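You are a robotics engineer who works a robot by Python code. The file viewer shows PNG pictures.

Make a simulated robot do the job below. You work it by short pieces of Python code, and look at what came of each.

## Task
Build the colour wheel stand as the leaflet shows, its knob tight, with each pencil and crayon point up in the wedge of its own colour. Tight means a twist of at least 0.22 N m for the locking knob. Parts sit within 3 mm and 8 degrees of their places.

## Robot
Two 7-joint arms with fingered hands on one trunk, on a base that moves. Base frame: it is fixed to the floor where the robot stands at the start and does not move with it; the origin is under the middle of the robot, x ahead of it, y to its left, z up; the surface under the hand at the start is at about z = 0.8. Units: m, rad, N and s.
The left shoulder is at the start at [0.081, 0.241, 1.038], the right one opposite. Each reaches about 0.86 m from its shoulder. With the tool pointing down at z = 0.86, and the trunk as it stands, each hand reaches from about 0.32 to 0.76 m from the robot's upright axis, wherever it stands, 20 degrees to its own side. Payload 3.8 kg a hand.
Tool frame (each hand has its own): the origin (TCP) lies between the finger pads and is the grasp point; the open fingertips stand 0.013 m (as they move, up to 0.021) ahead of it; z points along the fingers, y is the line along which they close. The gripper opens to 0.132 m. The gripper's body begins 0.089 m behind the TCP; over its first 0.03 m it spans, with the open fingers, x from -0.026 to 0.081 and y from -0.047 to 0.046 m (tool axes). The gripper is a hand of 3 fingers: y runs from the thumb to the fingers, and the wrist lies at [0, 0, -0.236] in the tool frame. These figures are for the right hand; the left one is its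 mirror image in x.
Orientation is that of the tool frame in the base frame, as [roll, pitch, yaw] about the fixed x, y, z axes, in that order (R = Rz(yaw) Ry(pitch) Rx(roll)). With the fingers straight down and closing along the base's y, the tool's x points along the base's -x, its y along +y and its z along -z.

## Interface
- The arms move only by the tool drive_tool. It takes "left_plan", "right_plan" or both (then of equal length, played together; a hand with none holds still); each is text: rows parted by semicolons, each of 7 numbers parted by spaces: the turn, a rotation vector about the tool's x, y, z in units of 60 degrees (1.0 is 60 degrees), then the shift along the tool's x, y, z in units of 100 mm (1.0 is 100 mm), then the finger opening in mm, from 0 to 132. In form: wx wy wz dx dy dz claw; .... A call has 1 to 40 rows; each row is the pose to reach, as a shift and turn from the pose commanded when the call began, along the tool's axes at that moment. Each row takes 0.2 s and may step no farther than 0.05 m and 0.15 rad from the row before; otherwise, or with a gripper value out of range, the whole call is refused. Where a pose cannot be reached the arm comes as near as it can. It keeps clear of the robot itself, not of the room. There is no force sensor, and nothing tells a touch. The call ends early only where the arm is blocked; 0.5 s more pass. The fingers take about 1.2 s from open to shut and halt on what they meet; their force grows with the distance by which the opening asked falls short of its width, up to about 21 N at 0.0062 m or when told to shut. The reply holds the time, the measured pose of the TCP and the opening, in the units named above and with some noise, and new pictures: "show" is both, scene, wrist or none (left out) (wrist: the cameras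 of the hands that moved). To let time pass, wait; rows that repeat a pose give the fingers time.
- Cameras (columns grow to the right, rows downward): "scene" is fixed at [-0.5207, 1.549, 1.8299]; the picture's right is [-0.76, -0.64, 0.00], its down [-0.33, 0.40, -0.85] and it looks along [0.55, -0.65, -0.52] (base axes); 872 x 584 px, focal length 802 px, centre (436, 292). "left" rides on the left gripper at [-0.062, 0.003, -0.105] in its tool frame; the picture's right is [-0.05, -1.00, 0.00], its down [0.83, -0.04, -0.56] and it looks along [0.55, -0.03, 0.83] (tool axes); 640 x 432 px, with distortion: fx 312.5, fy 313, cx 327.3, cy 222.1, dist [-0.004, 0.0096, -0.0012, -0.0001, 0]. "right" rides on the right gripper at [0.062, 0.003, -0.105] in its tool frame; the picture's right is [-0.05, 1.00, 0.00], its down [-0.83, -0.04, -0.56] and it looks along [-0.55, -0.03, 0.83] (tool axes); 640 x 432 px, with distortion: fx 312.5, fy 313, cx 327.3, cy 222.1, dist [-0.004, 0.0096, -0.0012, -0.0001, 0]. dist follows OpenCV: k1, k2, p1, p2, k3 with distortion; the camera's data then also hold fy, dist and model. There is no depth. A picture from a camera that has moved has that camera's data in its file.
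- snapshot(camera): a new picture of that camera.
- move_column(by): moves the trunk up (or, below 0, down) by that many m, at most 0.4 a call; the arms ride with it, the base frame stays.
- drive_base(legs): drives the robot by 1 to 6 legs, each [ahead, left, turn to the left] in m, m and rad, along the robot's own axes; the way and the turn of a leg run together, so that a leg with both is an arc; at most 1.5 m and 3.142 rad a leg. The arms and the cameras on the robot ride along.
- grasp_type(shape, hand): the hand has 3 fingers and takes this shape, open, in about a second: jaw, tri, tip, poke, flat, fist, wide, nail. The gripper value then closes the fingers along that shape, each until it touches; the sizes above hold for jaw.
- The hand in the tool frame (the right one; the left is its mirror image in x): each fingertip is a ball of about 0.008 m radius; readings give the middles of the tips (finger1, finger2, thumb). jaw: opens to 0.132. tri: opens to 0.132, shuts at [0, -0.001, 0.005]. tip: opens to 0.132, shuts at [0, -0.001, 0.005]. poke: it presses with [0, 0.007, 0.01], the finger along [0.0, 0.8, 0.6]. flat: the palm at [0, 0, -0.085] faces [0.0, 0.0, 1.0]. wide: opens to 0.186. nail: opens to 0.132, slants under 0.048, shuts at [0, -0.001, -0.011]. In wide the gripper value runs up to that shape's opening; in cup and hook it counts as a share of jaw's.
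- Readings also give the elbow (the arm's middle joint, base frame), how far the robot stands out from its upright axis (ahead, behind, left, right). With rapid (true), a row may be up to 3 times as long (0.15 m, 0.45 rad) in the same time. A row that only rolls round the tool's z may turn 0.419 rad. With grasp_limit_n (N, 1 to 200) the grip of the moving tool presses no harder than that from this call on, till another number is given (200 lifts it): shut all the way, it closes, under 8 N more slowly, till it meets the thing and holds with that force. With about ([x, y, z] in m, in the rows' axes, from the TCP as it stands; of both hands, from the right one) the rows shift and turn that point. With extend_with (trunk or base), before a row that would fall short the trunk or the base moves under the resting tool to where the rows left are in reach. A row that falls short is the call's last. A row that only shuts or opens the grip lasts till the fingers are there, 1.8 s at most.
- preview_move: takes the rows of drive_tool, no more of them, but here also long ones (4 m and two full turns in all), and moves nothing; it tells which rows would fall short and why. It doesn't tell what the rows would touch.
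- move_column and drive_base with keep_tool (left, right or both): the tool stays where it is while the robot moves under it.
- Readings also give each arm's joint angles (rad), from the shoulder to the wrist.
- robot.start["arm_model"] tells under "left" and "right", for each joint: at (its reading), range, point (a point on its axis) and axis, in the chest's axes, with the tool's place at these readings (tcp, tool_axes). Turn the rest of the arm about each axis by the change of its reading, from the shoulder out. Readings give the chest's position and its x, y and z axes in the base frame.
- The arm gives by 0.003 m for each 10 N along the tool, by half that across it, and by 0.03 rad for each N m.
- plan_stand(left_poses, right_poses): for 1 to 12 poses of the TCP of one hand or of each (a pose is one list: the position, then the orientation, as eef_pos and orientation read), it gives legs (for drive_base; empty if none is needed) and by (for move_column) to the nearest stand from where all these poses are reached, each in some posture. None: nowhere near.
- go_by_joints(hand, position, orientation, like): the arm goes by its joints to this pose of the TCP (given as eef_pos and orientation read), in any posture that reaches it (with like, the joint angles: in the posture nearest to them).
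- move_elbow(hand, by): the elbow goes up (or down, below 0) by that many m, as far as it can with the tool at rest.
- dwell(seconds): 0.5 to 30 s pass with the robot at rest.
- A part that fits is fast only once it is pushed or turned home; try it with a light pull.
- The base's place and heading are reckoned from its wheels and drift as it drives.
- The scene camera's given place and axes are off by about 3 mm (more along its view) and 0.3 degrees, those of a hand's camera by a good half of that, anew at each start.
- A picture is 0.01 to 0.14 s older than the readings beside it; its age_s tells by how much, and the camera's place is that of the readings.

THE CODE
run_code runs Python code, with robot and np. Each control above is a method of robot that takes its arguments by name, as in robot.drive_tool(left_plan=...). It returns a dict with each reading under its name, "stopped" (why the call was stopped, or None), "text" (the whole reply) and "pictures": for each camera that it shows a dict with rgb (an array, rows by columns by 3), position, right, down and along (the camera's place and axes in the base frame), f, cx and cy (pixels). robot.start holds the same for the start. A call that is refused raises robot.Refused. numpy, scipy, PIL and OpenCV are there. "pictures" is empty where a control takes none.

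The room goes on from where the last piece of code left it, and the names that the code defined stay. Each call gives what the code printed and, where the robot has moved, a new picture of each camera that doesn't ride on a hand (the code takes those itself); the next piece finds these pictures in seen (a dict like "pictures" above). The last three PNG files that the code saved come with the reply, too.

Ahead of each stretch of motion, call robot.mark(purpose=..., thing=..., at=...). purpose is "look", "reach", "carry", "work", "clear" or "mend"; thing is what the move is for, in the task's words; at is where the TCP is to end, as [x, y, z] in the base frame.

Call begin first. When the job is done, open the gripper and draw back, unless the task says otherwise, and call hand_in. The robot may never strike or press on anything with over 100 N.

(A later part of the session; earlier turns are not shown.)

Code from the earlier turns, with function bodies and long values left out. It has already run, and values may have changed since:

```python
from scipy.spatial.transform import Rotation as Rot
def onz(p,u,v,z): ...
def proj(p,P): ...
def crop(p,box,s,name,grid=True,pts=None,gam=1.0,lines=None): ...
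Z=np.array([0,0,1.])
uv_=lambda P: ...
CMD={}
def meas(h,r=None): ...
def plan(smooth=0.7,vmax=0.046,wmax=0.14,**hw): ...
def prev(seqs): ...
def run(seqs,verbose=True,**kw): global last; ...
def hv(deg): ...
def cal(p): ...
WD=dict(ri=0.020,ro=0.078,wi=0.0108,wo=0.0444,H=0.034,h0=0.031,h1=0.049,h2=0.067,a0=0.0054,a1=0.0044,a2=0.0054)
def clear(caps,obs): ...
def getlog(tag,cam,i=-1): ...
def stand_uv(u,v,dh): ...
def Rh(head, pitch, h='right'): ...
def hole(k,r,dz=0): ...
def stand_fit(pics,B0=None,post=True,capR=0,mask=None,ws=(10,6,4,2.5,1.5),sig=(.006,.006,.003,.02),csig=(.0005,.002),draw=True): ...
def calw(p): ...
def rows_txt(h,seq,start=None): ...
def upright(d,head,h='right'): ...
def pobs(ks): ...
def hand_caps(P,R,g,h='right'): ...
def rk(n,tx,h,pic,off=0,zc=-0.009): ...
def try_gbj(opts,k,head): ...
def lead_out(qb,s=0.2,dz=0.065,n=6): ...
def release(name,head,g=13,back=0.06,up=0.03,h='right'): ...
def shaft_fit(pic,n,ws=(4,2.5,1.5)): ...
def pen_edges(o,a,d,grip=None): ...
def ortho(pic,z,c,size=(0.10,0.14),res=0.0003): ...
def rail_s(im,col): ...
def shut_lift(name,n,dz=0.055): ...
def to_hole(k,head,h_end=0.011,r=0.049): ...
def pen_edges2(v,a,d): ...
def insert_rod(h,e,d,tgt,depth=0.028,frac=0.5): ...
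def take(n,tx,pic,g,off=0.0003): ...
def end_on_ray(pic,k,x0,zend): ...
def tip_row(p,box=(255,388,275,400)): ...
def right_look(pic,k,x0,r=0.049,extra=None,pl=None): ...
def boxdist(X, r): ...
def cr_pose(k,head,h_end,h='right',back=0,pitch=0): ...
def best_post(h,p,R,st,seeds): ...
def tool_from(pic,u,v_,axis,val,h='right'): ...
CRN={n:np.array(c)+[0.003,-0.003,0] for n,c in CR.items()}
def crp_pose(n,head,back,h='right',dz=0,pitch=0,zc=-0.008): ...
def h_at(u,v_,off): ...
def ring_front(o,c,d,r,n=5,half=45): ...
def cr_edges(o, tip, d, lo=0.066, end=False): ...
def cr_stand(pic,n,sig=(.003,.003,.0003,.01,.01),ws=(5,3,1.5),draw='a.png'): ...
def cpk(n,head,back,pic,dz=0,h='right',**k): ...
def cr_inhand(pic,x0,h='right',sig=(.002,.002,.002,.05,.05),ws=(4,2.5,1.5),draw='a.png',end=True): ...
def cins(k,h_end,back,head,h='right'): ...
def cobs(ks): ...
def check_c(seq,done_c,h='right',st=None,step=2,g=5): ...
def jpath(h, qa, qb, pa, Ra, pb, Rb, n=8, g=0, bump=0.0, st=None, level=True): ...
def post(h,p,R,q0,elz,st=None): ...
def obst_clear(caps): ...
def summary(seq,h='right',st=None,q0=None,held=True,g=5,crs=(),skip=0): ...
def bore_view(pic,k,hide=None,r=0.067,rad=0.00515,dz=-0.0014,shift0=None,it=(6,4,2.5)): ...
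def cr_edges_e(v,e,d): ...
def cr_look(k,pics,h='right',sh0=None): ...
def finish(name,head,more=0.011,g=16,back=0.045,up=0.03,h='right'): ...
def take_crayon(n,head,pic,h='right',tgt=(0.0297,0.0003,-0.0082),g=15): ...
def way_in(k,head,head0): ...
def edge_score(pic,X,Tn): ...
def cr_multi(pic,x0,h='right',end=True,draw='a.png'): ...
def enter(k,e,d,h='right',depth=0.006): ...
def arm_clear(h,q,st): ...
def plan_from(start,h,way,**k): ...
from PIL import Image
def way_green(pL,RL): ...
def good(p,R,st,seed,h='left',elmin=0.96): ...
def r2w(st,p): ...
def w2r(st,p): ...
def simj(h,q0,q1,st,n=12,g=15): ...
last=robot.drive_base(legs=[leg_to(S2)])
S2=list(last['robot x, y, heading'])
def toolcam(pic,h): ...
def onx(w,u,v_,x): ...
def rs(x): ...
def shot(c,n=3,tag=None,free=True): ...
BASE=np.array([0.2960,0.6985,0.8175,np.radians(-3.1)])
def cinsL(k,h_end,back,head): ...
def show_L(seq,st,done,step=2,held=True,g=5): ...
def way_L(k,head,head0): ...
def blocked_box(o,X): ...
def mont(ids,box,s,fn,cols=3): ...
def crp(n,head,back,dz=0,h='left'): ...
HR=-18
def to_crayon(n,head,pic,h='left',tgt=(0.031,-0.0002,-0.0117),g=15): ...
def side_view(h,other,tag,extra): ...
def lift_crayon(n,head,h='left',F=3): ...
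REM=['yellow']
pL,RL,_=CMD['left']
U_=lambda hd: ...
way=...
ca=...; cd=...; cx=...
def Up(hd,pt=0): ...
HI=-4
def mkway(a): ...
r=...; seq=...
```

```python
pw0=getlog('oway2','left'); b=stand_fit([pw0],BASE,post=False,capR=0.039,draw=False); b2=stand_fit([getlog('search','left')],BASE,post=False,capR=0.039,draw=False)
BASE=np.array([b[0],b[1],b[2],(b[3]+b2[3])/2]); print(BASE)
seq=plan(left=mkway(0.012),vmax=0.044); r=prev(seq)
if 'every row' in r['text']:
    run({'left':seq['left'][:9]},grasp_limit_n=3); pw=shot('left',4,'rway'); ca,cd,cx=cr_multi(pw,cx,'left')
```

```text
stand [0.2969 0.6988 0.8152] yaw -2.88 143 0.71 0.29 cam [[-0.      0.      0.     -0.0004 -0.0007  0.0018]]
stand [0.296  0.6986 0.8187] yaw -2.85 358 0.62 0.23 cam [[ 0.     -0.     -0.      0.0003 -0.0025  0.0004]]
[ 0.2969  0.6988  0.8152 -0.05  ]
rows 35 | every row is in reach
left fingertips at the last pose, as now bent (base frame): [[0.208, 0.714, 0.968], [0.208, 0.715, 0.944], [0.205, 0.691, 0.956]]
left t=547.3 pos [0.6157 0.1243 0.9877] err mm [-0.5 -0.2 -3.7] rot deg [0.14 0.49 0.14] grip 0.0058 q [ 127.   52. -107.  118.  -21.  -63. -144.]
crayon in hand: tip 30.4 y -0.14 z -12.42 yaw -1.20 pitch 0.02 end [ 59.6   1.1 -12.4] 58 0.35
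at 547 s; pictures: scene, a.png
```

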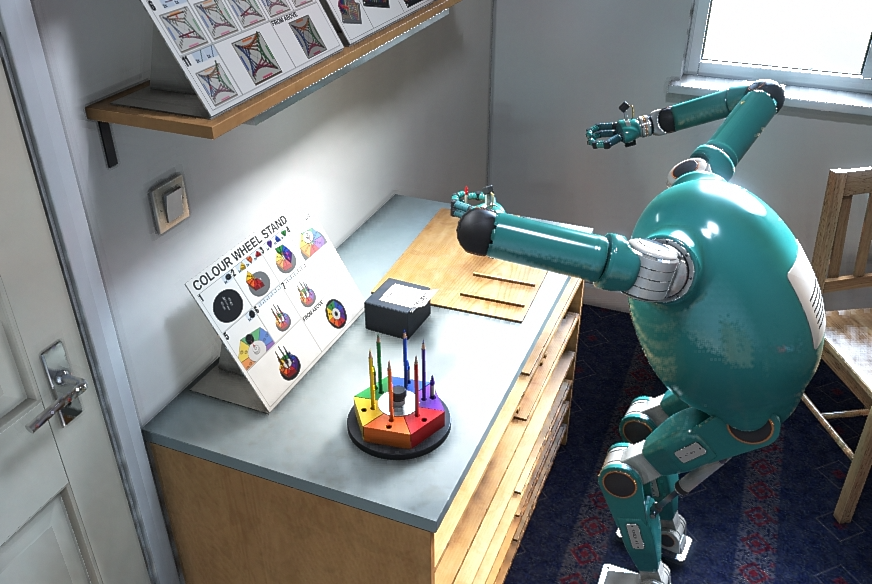

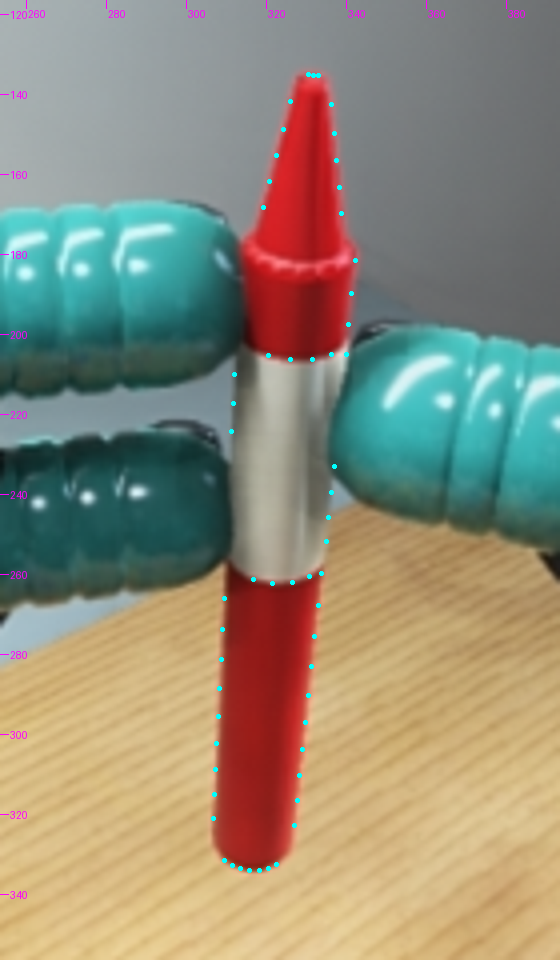

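```python
full=plan_from((pL,RL,0),'left',mkway(0.012)[:-1]+[(*cinsL(3,0.045,0.022,HI),0,0.03),(*cinsL(3,0.013,0.003,HI),0,0.018)],vmax=0.044)['left']
p0=CMD['left'][0]; i=int(np.argmin([np.linalg.norm(s[0]-p0) for s in full])); print(i,full[i][0]-p0)
if full[i][0][1]-p0[1]>0.004: i-=1
rest={'left':full[i+1:]}; print(np.linalg.norm(rest['left'][0][0]-p0)); r=prev(rest)
if 'every row' in r['text']:
    run(rest,grasp_limit_n=3); print(last['left_elbow'])
    pr_=shot('left',4,'rhover'); ca,cd,cx=cr_multi(pr_,cx,'left',draw='b.png'); Image.fromarray(pr_['rgb']).save('c.png')
```

```text
8 [-0.0002  0.0014  0.0001]
0.04052643995798163
rows 28 | every row is in reach
left fingertips at the last pose, as now bent (base frame): [[0.229, 0.713, 0.936], [0.229, 0.713, 0.912], [0.227, 0.69, 0.924]]
left t=553.3 pos [0.2385 0.7028 0.9252] err mm [-0.9  1.1  0.9] rot deg [-0.17 -0.07 -0.18] grip 0.0054 q [  94.  130. -128.   96. -119.  -71.  -57.]
[-0.0938, 0.5549, 1.1535]
crayon in hand: tip 30.7 y -0.16 z -12.32 yaw -0.80 pitch -0.60 end [ 59.3   0.7 -12.9] 57 0.6
at 553 s; pictures: scene, b.png, c.png
```

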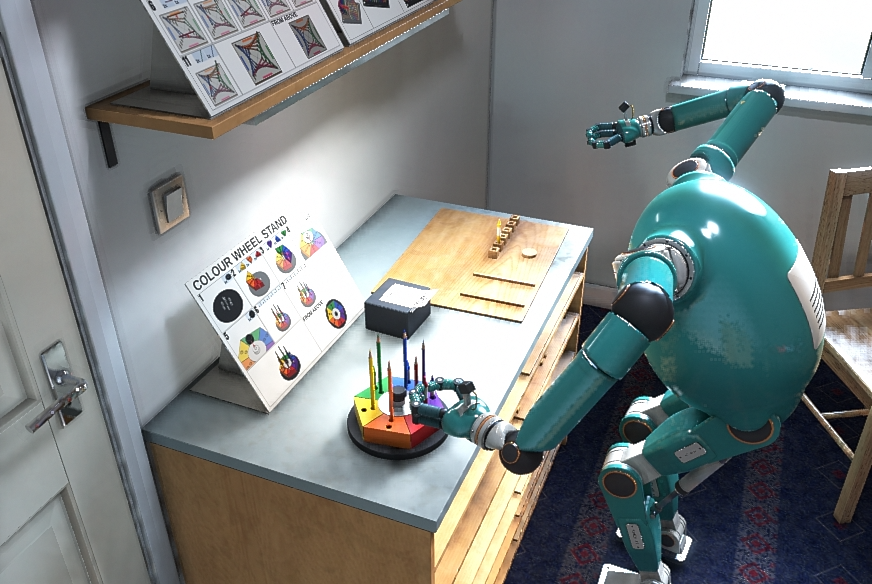

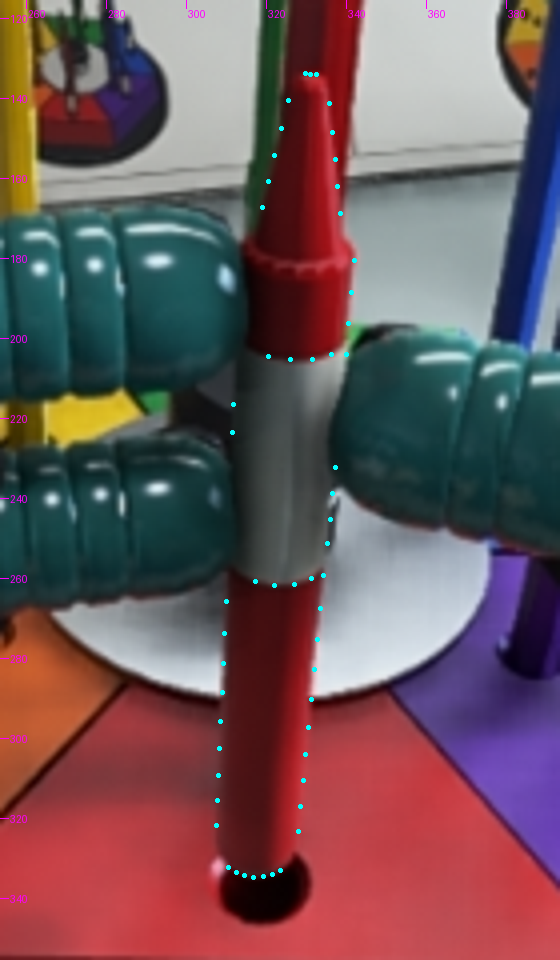

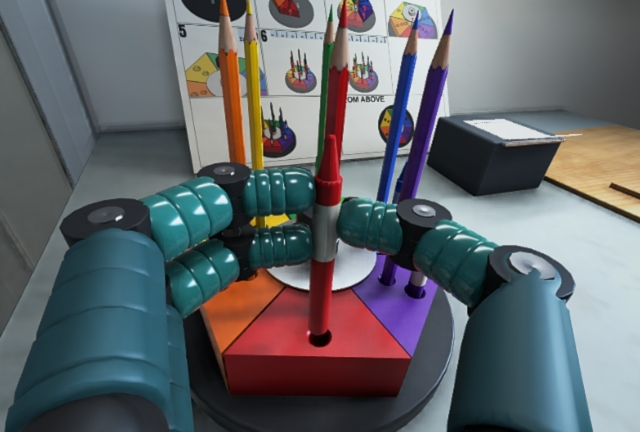

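```python
b=stand_fit([pr_],BASE,post=False,capR=0.039,sig=(.004,.004,.003,.003),csig=(.0002,.0005),ws=(6,4,2.5,1.5),draw=True)
import shutil; shutil.copy('a.png','c.png')
e,d=cr_look(3,[pr_],'left',sh0=[np.zeros(3)])[:2]
```

```text
stand [0.2991 0.6965 0.8123] yaw -2.95 95 0.78 0.23 cam [[ 0.      0.      0.     -0.0001  0.0001 -0.    ]]
predicted [-5.08  2.02 12.97] [0.58 0.42] cam height [0.9854]
end-hole mm [-5.07  2.01 12.97] lean deg [0.55 0.44] 72 0.69 | shifts [array([ 0.8, -1.8,  0.7])] [(26, 0.43, 0.92)]
at 553 s; pictures: c.png, t.png, a.png
```

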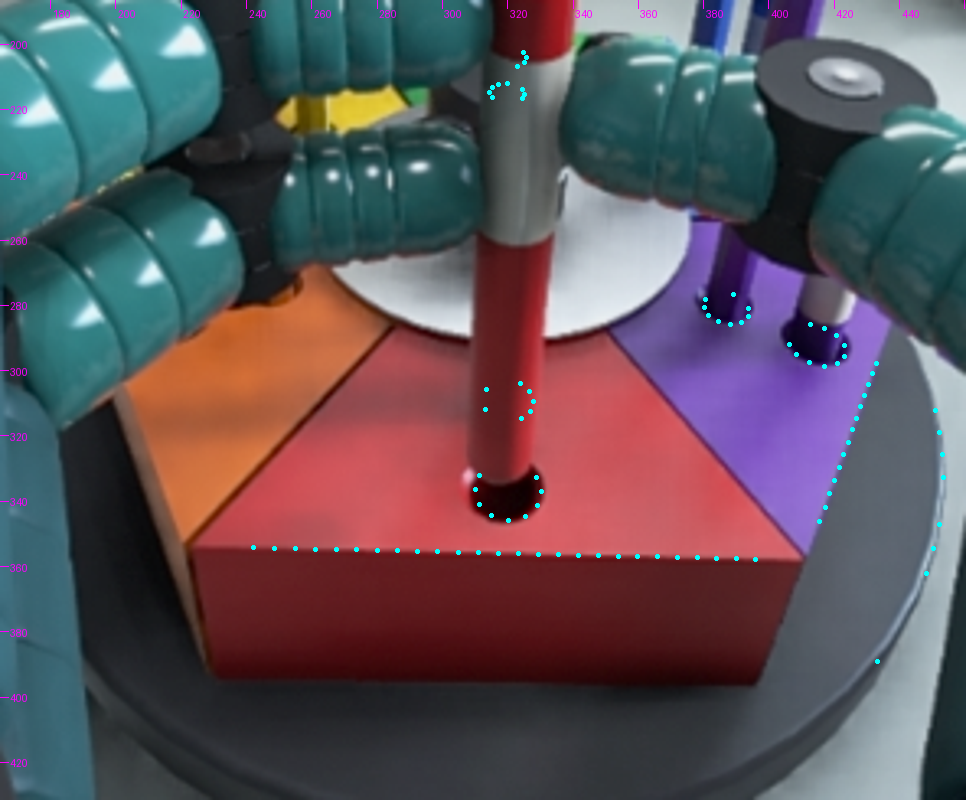

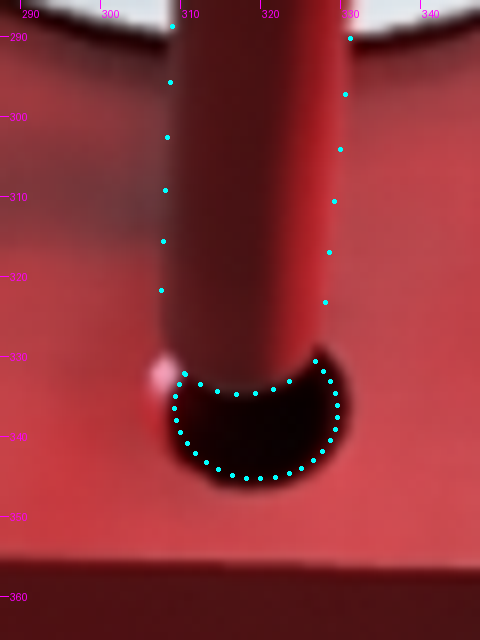

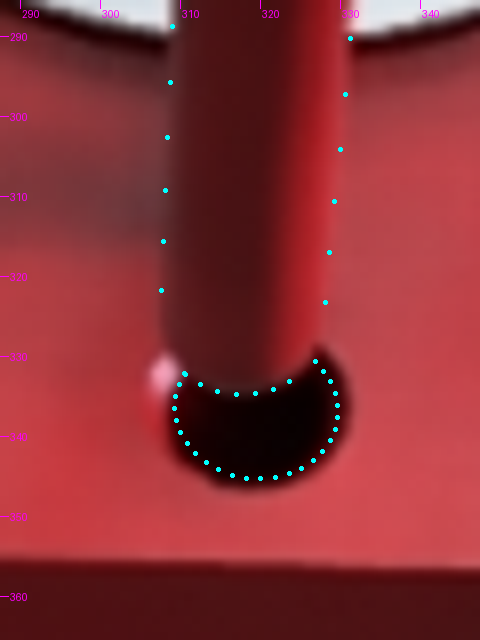

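```python
ps=shot('scene',8,'rhover'); vs=cal(ps); H=hole(3,0.067); c=proj(vs,H)[0].round().astype(int); print(c)
crop(ps,(c[0]-22,c[1]-40,c[0]+30,c[1]+15),18,'a.png')
v=cal(pr_)
for z in (0.846,0.849,0.852,0.855):
    A,B=onz(v,223.5,354,z),onz(v,410,358.3,z); C,D=onz(v,284.5,286.5,z),onz(v,351,289,z); print(z,np.linalg.norm(A-B).round(4))
```

```text
[422 421]
0.846 0.092
0.849 0.09
0.852 0.088
0.855 0.0861
at 553 s; pictures: a.png
```

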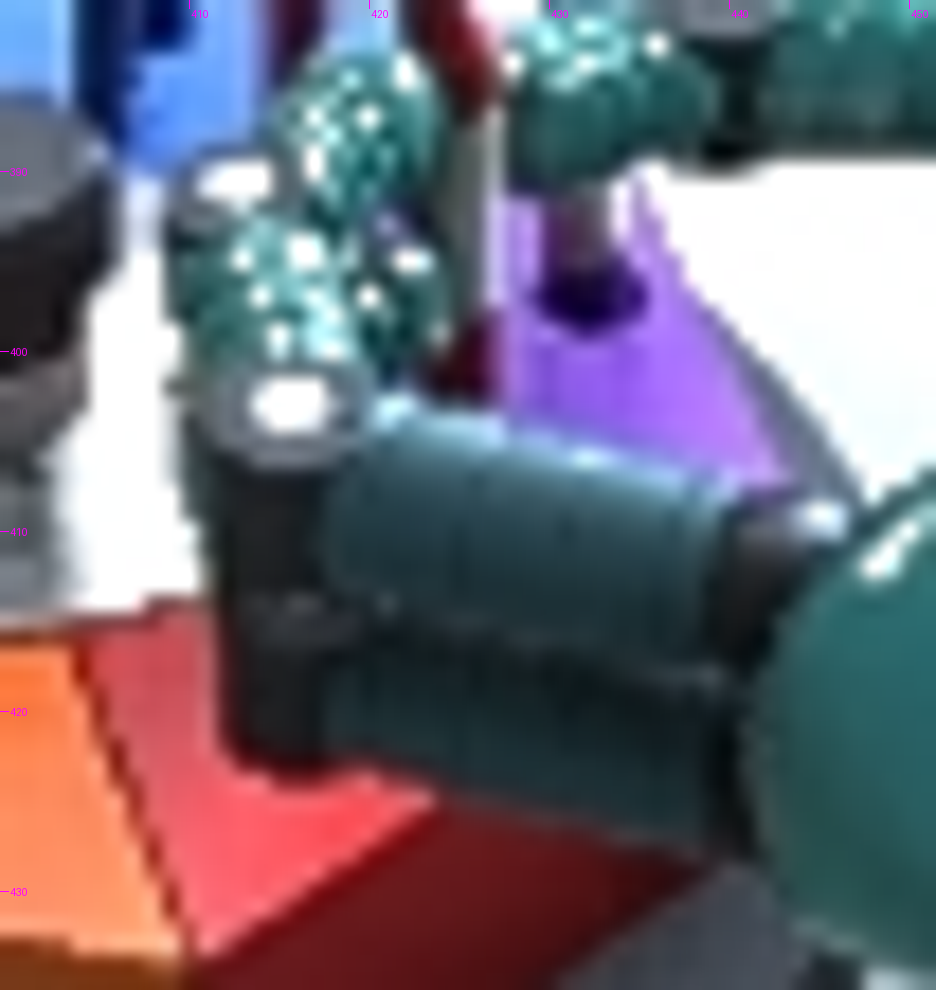

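```python
g=cal(getlog('ghover','right')); print('green edge',np.linalg.norm(onz(g,248.5,393.7,0.8500)-onz(g,427,324.8,0.8500)).round(4))
s0=getlog('search','scene'); crop(s0,(400,381,452,436),18,'b.png')
crop(pr_,(210,335,250,375),14,'c.png'); crop(pr_,(390,335,430,375),14,'a.png')
```

```text
green edge 0.0911
at 553 s; pictures: b.png, c.png, a.png
```

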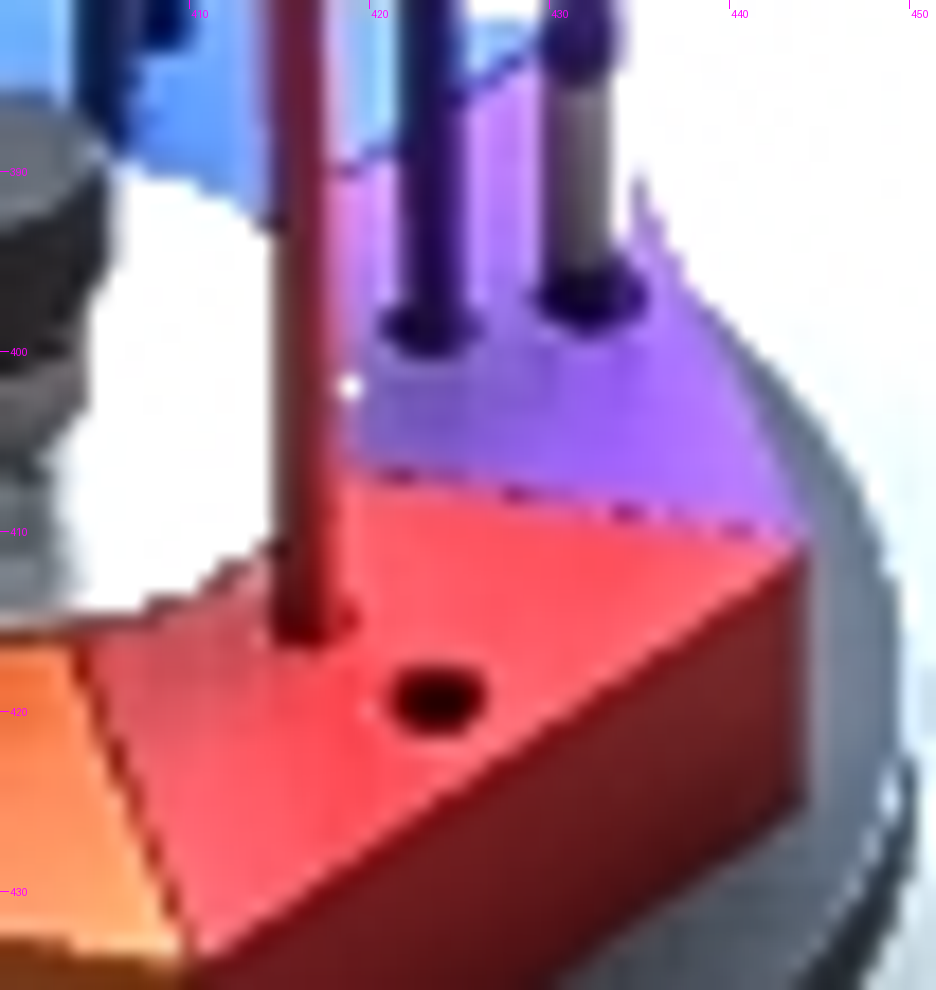

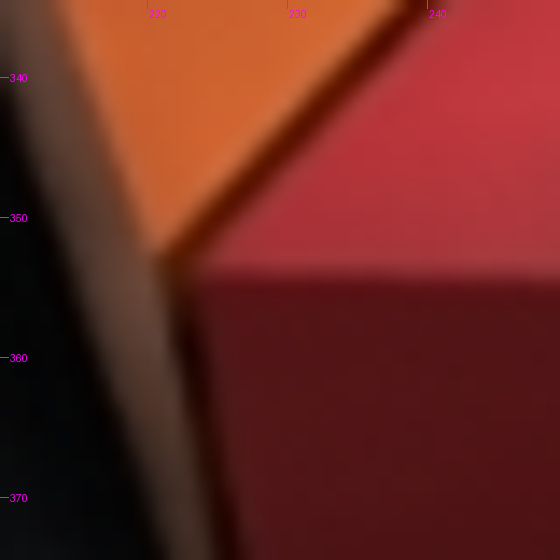

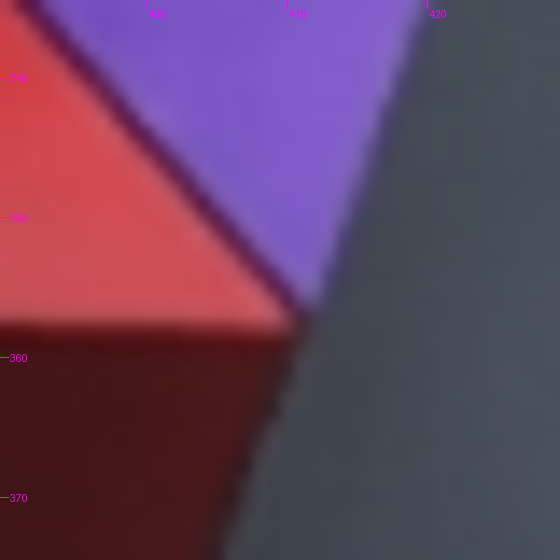

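```python
print(WD)
for z in (0.846,0.849,0.852): print(z,np.linalg.norm(onz(v,222.7,353.9,z)-onz(v,411.3,358.3,z)).round(4))
G=ps['rgb'].astype(float); print(G[388:403:2,421:431,1].round(0)); print(G[378:386:2,421:431,1].round(0)); print(s0['rgb'][418:421,419:429,0])
Hs=onz(vs,423.7,419.4,0.853)
for off in ([-5.07,2.0,13],[-7,2.1,15.9]):
    E=Hs+np.array(off)*1e-3; print(off,proj(vs,np.array([E+d*s for s in (0.0432,0.055,0.0677,0.09)])).round(2).tolist())
```

```text
{'ri': 0.02, 'ro': 0.0778, 'wi': 0.0108, 'wo': 0.0443, 'H': 0.036, 'h0': 0.031, 'h1': 0.049, 'h2': 0.067, 'a0': 0.0053, 'a1': 0.0044, 'a2': 0.0052}
0.846 0.093
0.849 0.091
0.852 0.089
[[ 86. 111. 130.  76.  71. 104. 153.  64.  74.  90.]
 [118.  62.  81.  57.  81.  96. 156.  54.  50.  67.]
 [ 85.  45.  37.  65.  84. 100. 190. 144. 125.  63.]
 [ 92. 124.  84.  47.  84. 100. 184. 134. 139.  46.]
 [ 59. 117. 124.  97.  74.  97. 182. 129. 118.  27.]
 [136.  73.  89. 112.  62.  63.  86. 120. 102.  36.]
 [ 68.  65.  59.  76.  21.  12.  66. 112.  95.  82.]
 [ 93. 116.  60.  17.  18.  10.  59. 111.  98.  81.]]
[[255.  87.   9.  19. 105. 255. 254. 254. 255. 255.]
 [255.  90.  21.  21.  88. 255. 254. 255. 255. 132.]
 [209.  74.  18.  20.  23. 111. 208. 217. 225. 227.]
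 [166. 255. 106.  36.  26.  34. 116. 255. 145. 145.]]
[[245 255 233 156 118 109 126 174 254 255]
 [248 249 197  98  56  46  56 117 234 255]
 [252 255 199 100  54  44  58 139 244 255]]
[-5.07, 2.0, 13] [[424.5, 397.13], [424.36, 391.96], [424.2, 386.36], [423.92, 376.39]]
[-7, 2.1, 15.9] [[425.26, 396.33], [425.12, 391.15], [424.97, 385.53], [424.7, 375.54]]
at 553 s; pictures: none, as the robot has not moved
```

```python
e=hole(3,0.067)+np.array([-5.9,2.05,14.2])*1e-3
res=enter(3,e,d,'left')
```

```text
left t=554.8 pos [0.2446 0.6989 0.9045] err mm [-0.2 -0.4  0.3] rot deg [-0.18 -0.01 -0.18] grip 0.0042 q [  87.  125. -127.   96. -113.  -76.  -63.]
before: tip 30.7
crayon in hand: tip 31.1 y -0.30 z -13.47 yaw -1.12 pitch -0.02 end [ 58.9   0.9 -13.5] 47 0.46
at 555 s; pictures: scene, a.png
```

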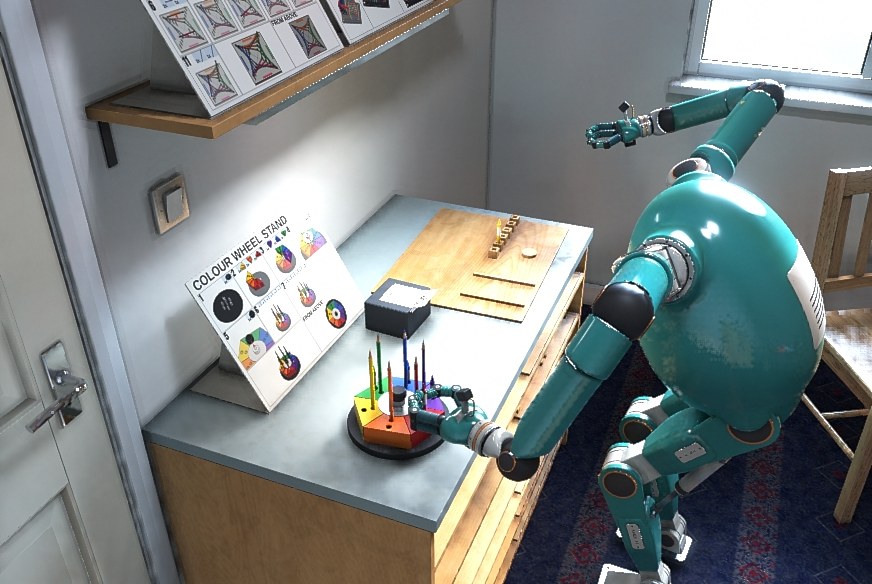

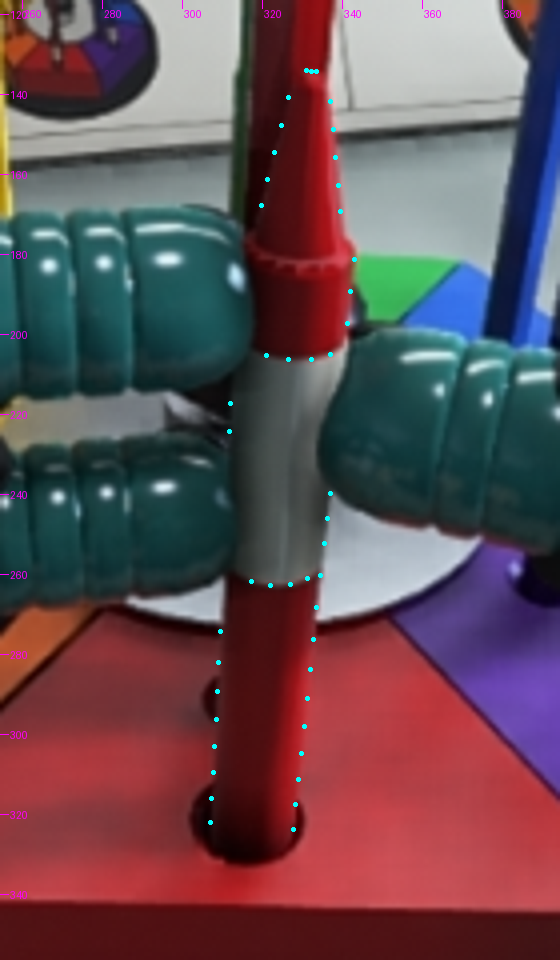

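```python
finish('red crayon',HI,more=0.011,g=15,back=0.04,up=0.035,h='left')
p=shot('left',4,'rdone'); v=cal(p); c=proj(v,hole(3,0.067,0.03))[0].round().astype(int)
crop(p,(c[0]-110,c[1]-100,c[0]+130,c[1]+90),5,'a.png',pts=proj(v,np.array([hole(k,0.067,z-0.0012) for k in (3,4) for z in (0,0.054)])))
```

```text
left t=557.9 pos [0.2043 0.7016 0.9272] err mm [-0.6 -0.5 -1. ] rot deg [-0.08  0.06  0.05] grip 0.014 q [  80.  129. -125.   96. -115.  -81.  -60.]
at 558 s; pictures: scene, a.png
```

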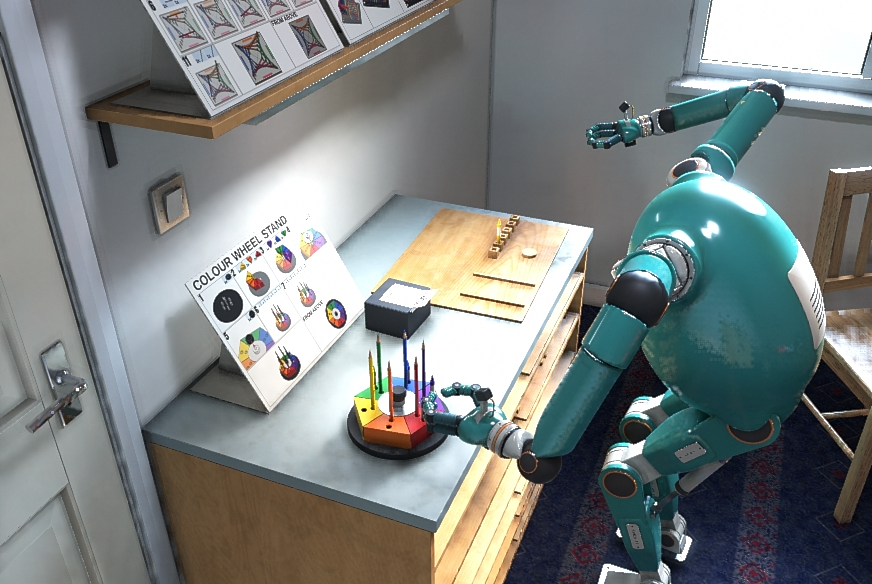

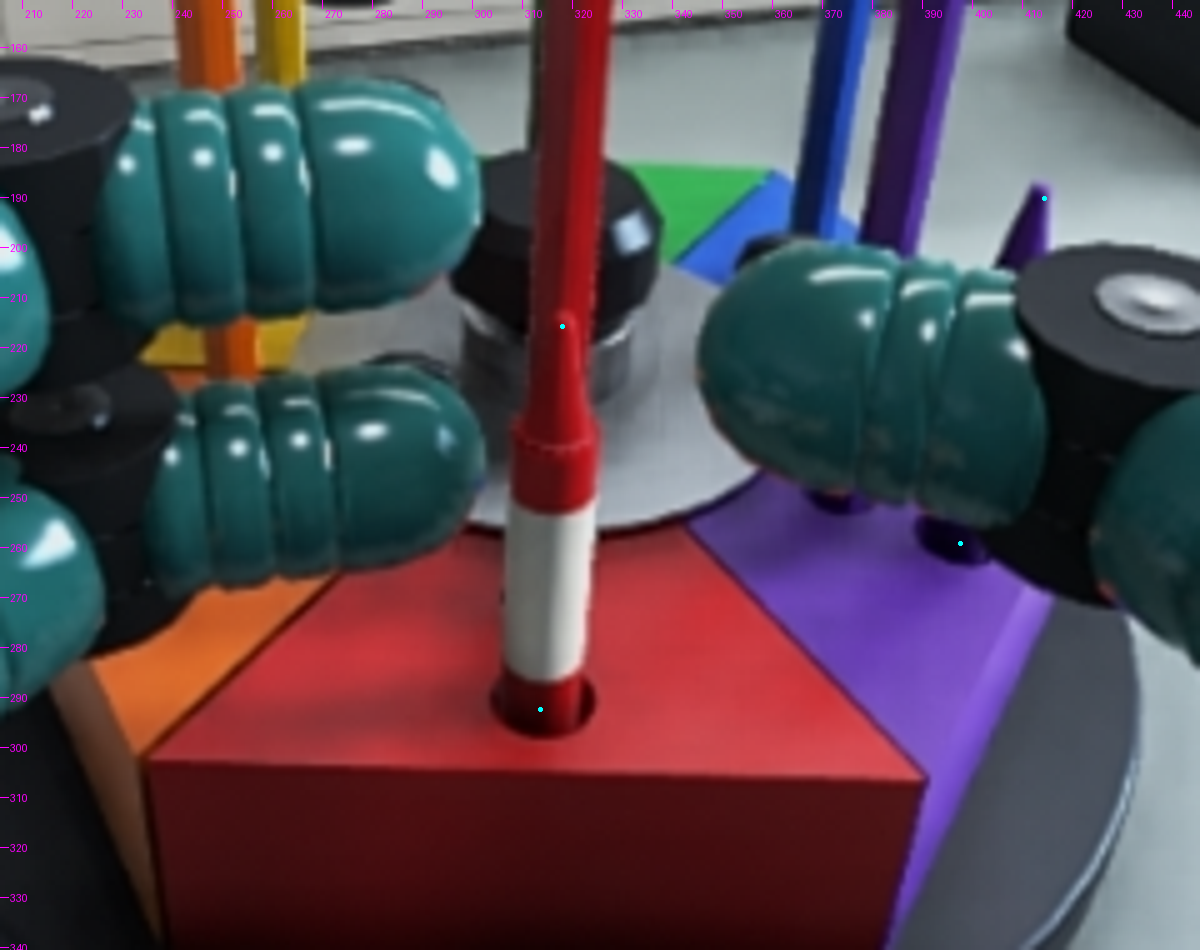

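```python
for px in ((473,274),(533,284),(460,294),(523,305)): print(uv_(onz(vs,*px,0.815)).round(3))
print('yellow',uv_(CRN['yellow']).round(3))
CA=np.array([-0.0595,0,-0.0125])
for k,done in ((1,[0,3,4,5]),(2,[0,1,3,4,5])):
    print(k,[(hd,round(float(clear(hand_caps(*cr_pose(k,hd,-0.017,'left'),15,'left'),pobs(range(6))+cobs(done))[0]*1e3),1)) for hd in range({2:-63,1:-123}[k],{2:-10,1:-70}[k],6)])
for hd in (-98,-110):
  for u in (0.0,0.04):
    for v_ in (0.55,0.65,0.75):
      row=[]
      for dh in (-30,-15,0):
        g=good(*cr_pose(1,hd,-0.017,'left'),stand_uv(u,v_,dh),[40,100,-100,60,-100,-95,-60]); row.append(None if g is None else round(float(g[0]),2))
      print(hd,u,v_,row)
```

```text
[0.552 0.003 0.815]
[ 0.4   -0.008  0.815]
[0.548 0.104 0.815]
[0.393 0.093 0.815]
yellow [ 0.557 -0.146  0.898]
1 [(-123, 9.0), (-117, 8.8), (-111, 7.4), (-105, 5.9), (-99, 4.4), (-93, 2.9), (-87, 1.3), (-81, -0.3), (-75, -2.0)]
2 [(-63, 9.0), (-57, 8.8), (-51, 7.4), (-45, 5.9), (-39, 4.4), (-33, 2.9), (-27, 1.3), (-21, -0.3), (-15, -2.0)]
-98 0.0 0.55 [0.18, 0.26, 0.33]
-98 0.0 0.65 [0.29, 0.35, 0.38]
-98 0.0 0.75 [0.41, 0.43, 0.33]
-98 0.04 0.55 [0.11, 0.23, 0.29]
-98 0.04 0.65 [0.27, 0.34, 0.37]
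-98 0.04 0.75 [0.42, 0.43, 0.41]
-110 0.0 0.55 [0.0, 0.22, 0.08]
-110 0.0 0.65 [0.22, 0.31, 0.17]
-110 0.0 0.75 [0.33, 0.37, None]
-110 0.04 0.55 [0.0, 0.19, 0.23]
-110 0.04 0.65 [0.21, 0.28, 0.34]
-110 0.04 0.75 [0.33, 0.35, 0.3]
at 558 s; pictures: none, as the robot has not moved
```

```python
HY=-15; L=lambda hd,pt=0: Rh(hd,pt,'left'); p0=CMD['left'][0]
way=[(p0+np.array([0,0,0.07]),L(-8),15,0.04),(np.array([0.225,0.645,1.045]),L(-20,-2),15),(np.array([0.33,0.57,1.06]),L(-27,-5),15),(np.array([0.47,0.46,1.03]),L(-27,-8),15),(np.array([0.56,0.30,1.005]),L(-25,-8),15),(np.array([0.545,0.11,0.975]),L(-18,-2),15),(*crp('yellow',HY,0.05,0.06),15,0.035),(*crp('yellow',HY,0.04,0.015),15,0.03),(*crp('yellow',HY,0.028),15,0.02)]
seq=plan(left=way); out=show_L(seq,S2,[0,3,4,5],held=False,g=15,step=3); r=prev(seq)
```

```text
rows 27 min|q6| 21 margin 0.13 err 0.0000 min elbow 1.03 end [ 122.   23. -115.  112.  -15.  -90. -142.] box 0.055 crayons 0.019
0 [0.205 0.702 0.937] [  66.  128. -115.   97. -110.  -85.  -61.] el [-0.06  0.56  1.18] m 0.33 pencils 0.028 leaf 0.332
3 [0.218 0.669 1.023] [  49.  137.  -96.   99. -114.  -92.  -52.] el [-0.05  0.53  1.24] m 0.18 pencils 0.029 leaf 0.373
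6 [0.303 0.589 1.056] [  48.  139.  -77.  108. -115.  -82.  -51.] el [-0.04  0.52  1.25] m 0.13 pencils 0.029 leaf 0.338
9 [0.406 0.51  1.044] [  41.  131.  -53.  116. -106.  -63.  -61.] el [-0.01  0.55  1.22] m 0.24 pencils 0.034 leaf 0.268
12 [0.493 0.418 1.024] [ 42. 106. -30. 121. -96. -31. -82.] el [0.02 0.6  1.11] m 0.40 pencils 0.077 leaf 0.209
15 [0.552 0.304 1.006] [  83.   86.  -66.  126.  -51.  -31. -136.] el [0.12 0.59 1.05] m 0.31 pencils 0.101 leaf 9.000
18 [0.55  0.175 0.985] [ 123.   63. -109.  133.  -28.  -67. -146.] el [0.26 0.51 1.12] m 0.20 pencils 0.144 leaf 9.000
21 [0.541 0.068 0.947] [ 129.   36. -112.  127.  -12.  -88. -145.] el [0.34 0.38 1.12] m 0.27 pencils 0.257 leaf 9.000
24 [0.551 0.032 0.882] [ 124.   24. -115.  116.  -13.  -91. -142.] el [0.36 0.32 1.07] m 0.41 pencils 0.293 leaf 9.000
25 [0.557 0.03  0.87 ] [ 122.   24. -115.  113.  -14.  -90. -142.] el [0.36 0.32 1.06] m 0.43 pencils 0.292 leaf 9.000
26 [0.56  0.03  0.866] [ 122.   23. -115.  112.  -15.  -90. -142.] el [0.36 0.32 1.06] m 0.44 pencils 0.292 leaf 9.000
rows 27 | every row is in reach
left fingertips at the last pose, as now bent (base frame): [[0.553, 0.048, 0.878], [0.553, 0.047, 0.854], [0.544, 0.016, 0.866]]
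at 558 s; pictures: scene
```

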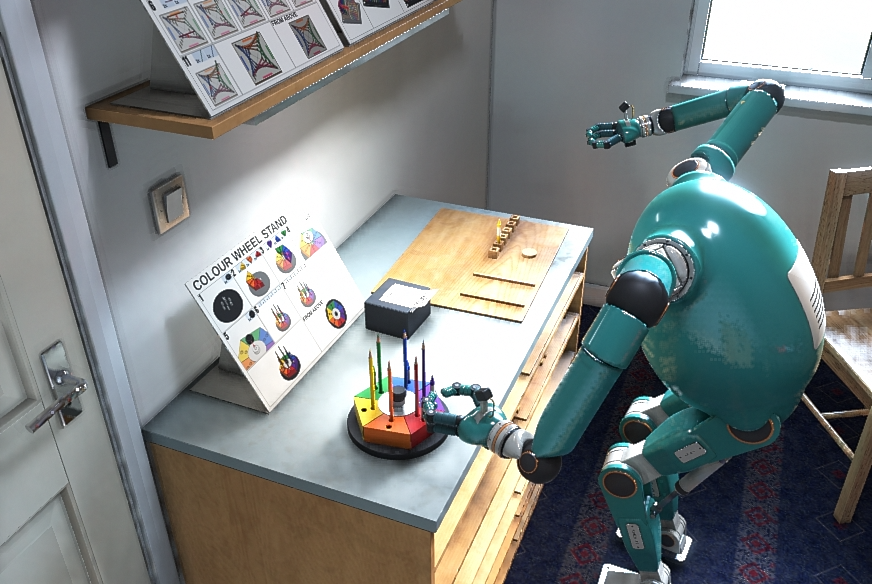

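```python
robot.mark(purpose='reach',thing='yellow crayon',at=[float(x) for x in crp('yellow',HY,0)[0]])
run({'left':seq['left'][:20]},grasp_limit_n=3); print(last['left_elbow'])
rest={'left':seq['left'][20:]}; r=prev(rest)
if last['left_elbow'][2]>1.03 and last['left_joint angles'][5]<-0.5 and 'every row' in r['text']:
    run(rest); c1=shot('left',4,'cy'); cr_stand(c1,'yellow',sig=(.003,.003,.001,.01,.01),draw='a.png')
    P,R=meas('left',c1['st']); print('in hand',(R.T@(CRN['yellow']-P)*1e3).round(1),CRN['yellow'])
    q=side_view('left','right','cy',[CRN['yellow']-Z*s for s in (0,0.0223,0.0468)])
```

```text
left t=562.4 pos [0.5448 0.1298 0.9783] err mm [-2.  -3.   1.2] rot deg [-0.01  0.06 -0.19] grip 0.0141 q [ 112.   56.  -93.  133.  -20.  -71. -162.]
[0.287, 0.4886, 1.0553]
rows 7 | every row is in reach
left fingertips at the last pose, as now bent (base frame): [[0.553, 0.048, 0.878], [0.553, 0.047, 0.854], [0.544, 0.016, 0.866]]
left t=564.2 pos [0.5597 0.0297 0.8653] err mm [ 0.2 -0.  -1.2] rot deg [-0.   -0.01 -0.08] grip 0.0141 q [ 112.   28. -106.  113.  -21.  -86. -153.]
yellow shift [ 4.28 -3.25 -3.28] lean [ 4.11 -0.62] 65 0.57
in hand [-29.1  -1.7  21.2] [0.5794 0.0226 0.8947]
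at 564 s; pictures: scene, a.png, b.png
```

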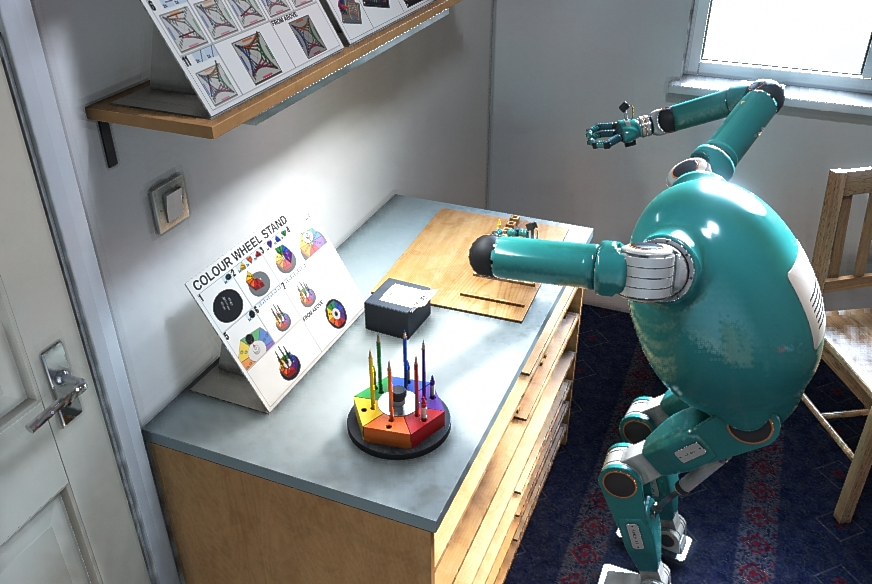

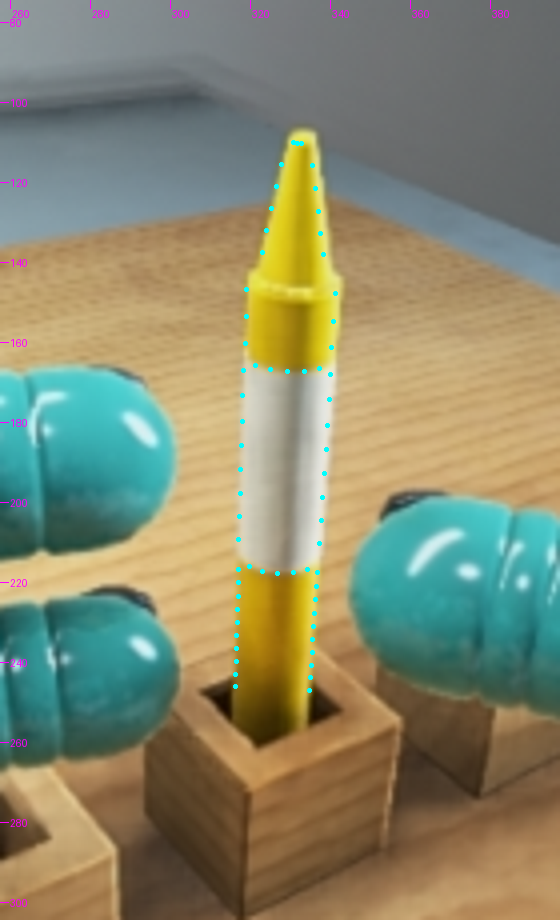

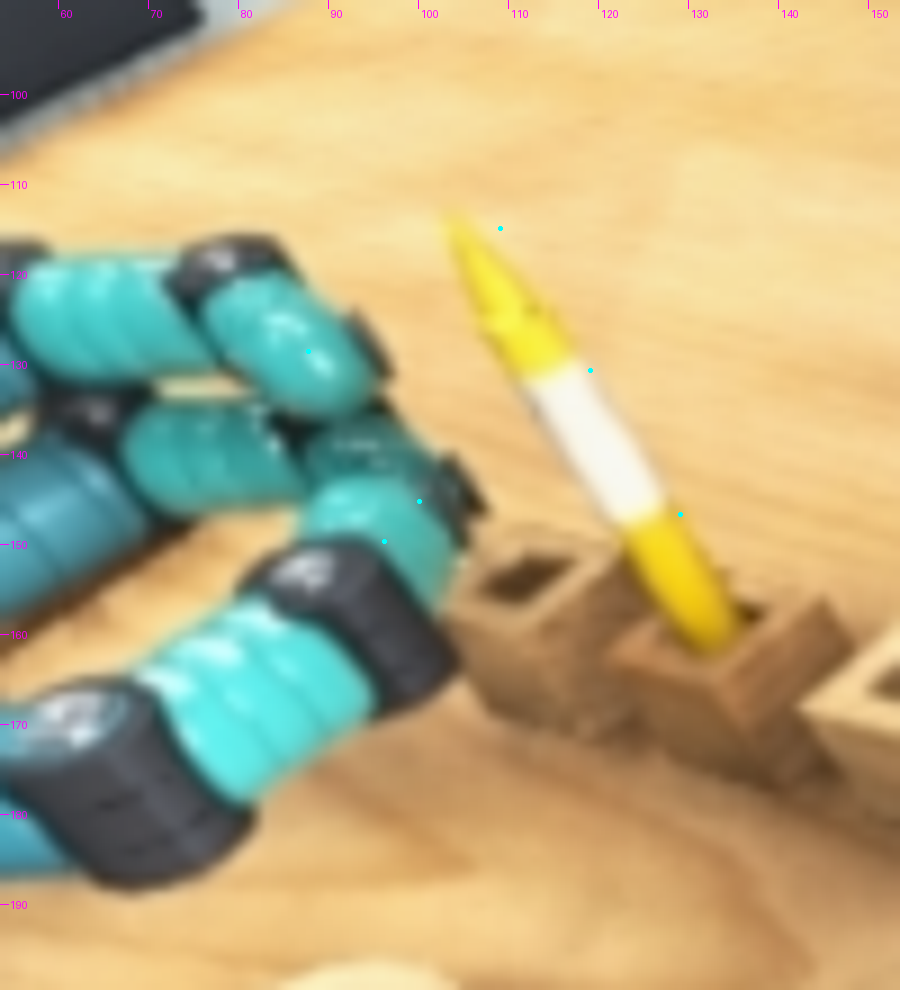

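```python
t=R.T@(np.array([0.5745,0.024,0.898])-P); print(t)
a_,d_,x_=cr_multi(c1,[-t[0],t[1],t[2],0,0],'left',end=False)
CRN['yellow']=P+R@(a_+d_*0.06)+Z*0.03; print(CRN['yellow'])
q=side_view('left','right','cy',[P+R@(a_+d_*s) for s in (0.0432,0.0677,0.09)])
```

```text
[-0.0323 -0.0016  0.0161]
crayon in hand: tip 32.3 y -1.71 z 15.53 yaw 0.10 pitch 0.91 end [57.7 -1.8 16.5] 61 0.36
[0.5738 0.0241 0.8979]
at 564 s; pictures: a.png, b.png
```

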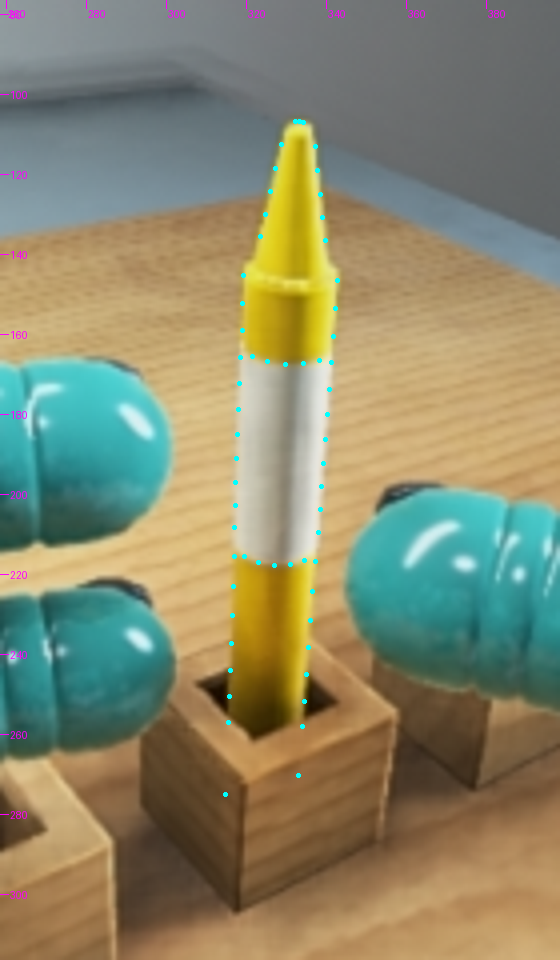

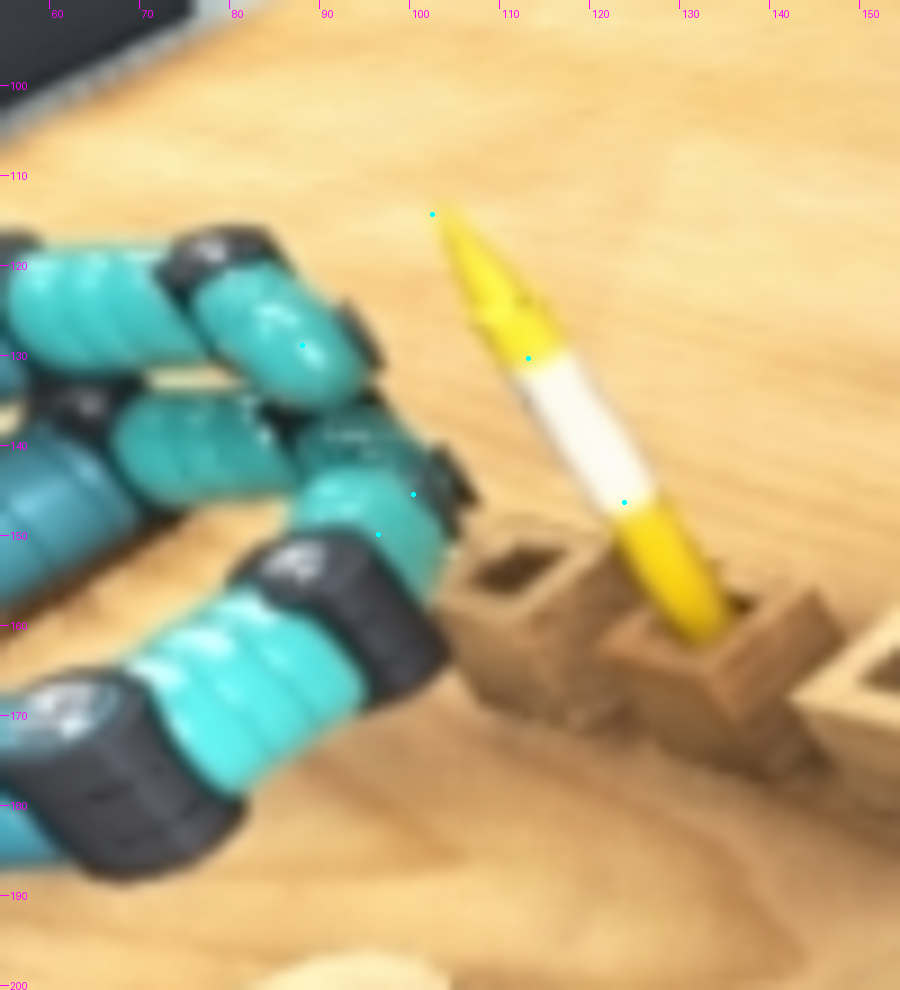

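```python
to_crayon('yellow',HY,c1,tgt=(0.031,-0.0002,-0.0124))
c2=shot('left',4,'cy2'); ca,cd,cx=cr_multi(c2,[0.031,0,-0.0125,0,0],'left',end=False); P,R=meas('left',c2['st'])
q=side_view('left','right','cy2',[P+R@(ca+cd*s) for s in (0.0432,0.0677,0.09)])
```

```text
left t=565.3 pos [0.5849 0.0212 0.8664] err mm [-1.2  0.2 -1.3] rot deg [ 0.01 -0.   -0.07] grip 0.0141 q [ 112.   26. -105.  107.  -20.  -82. -153.]
crayon in hand: tip 30.8 y 0.45 z -12.00 yaw 0.03 pitch 0.03 end [ 59.2   0.4 -12. ] 61 0.33
at 565 s; pictures: scene, a.png, b.png
```

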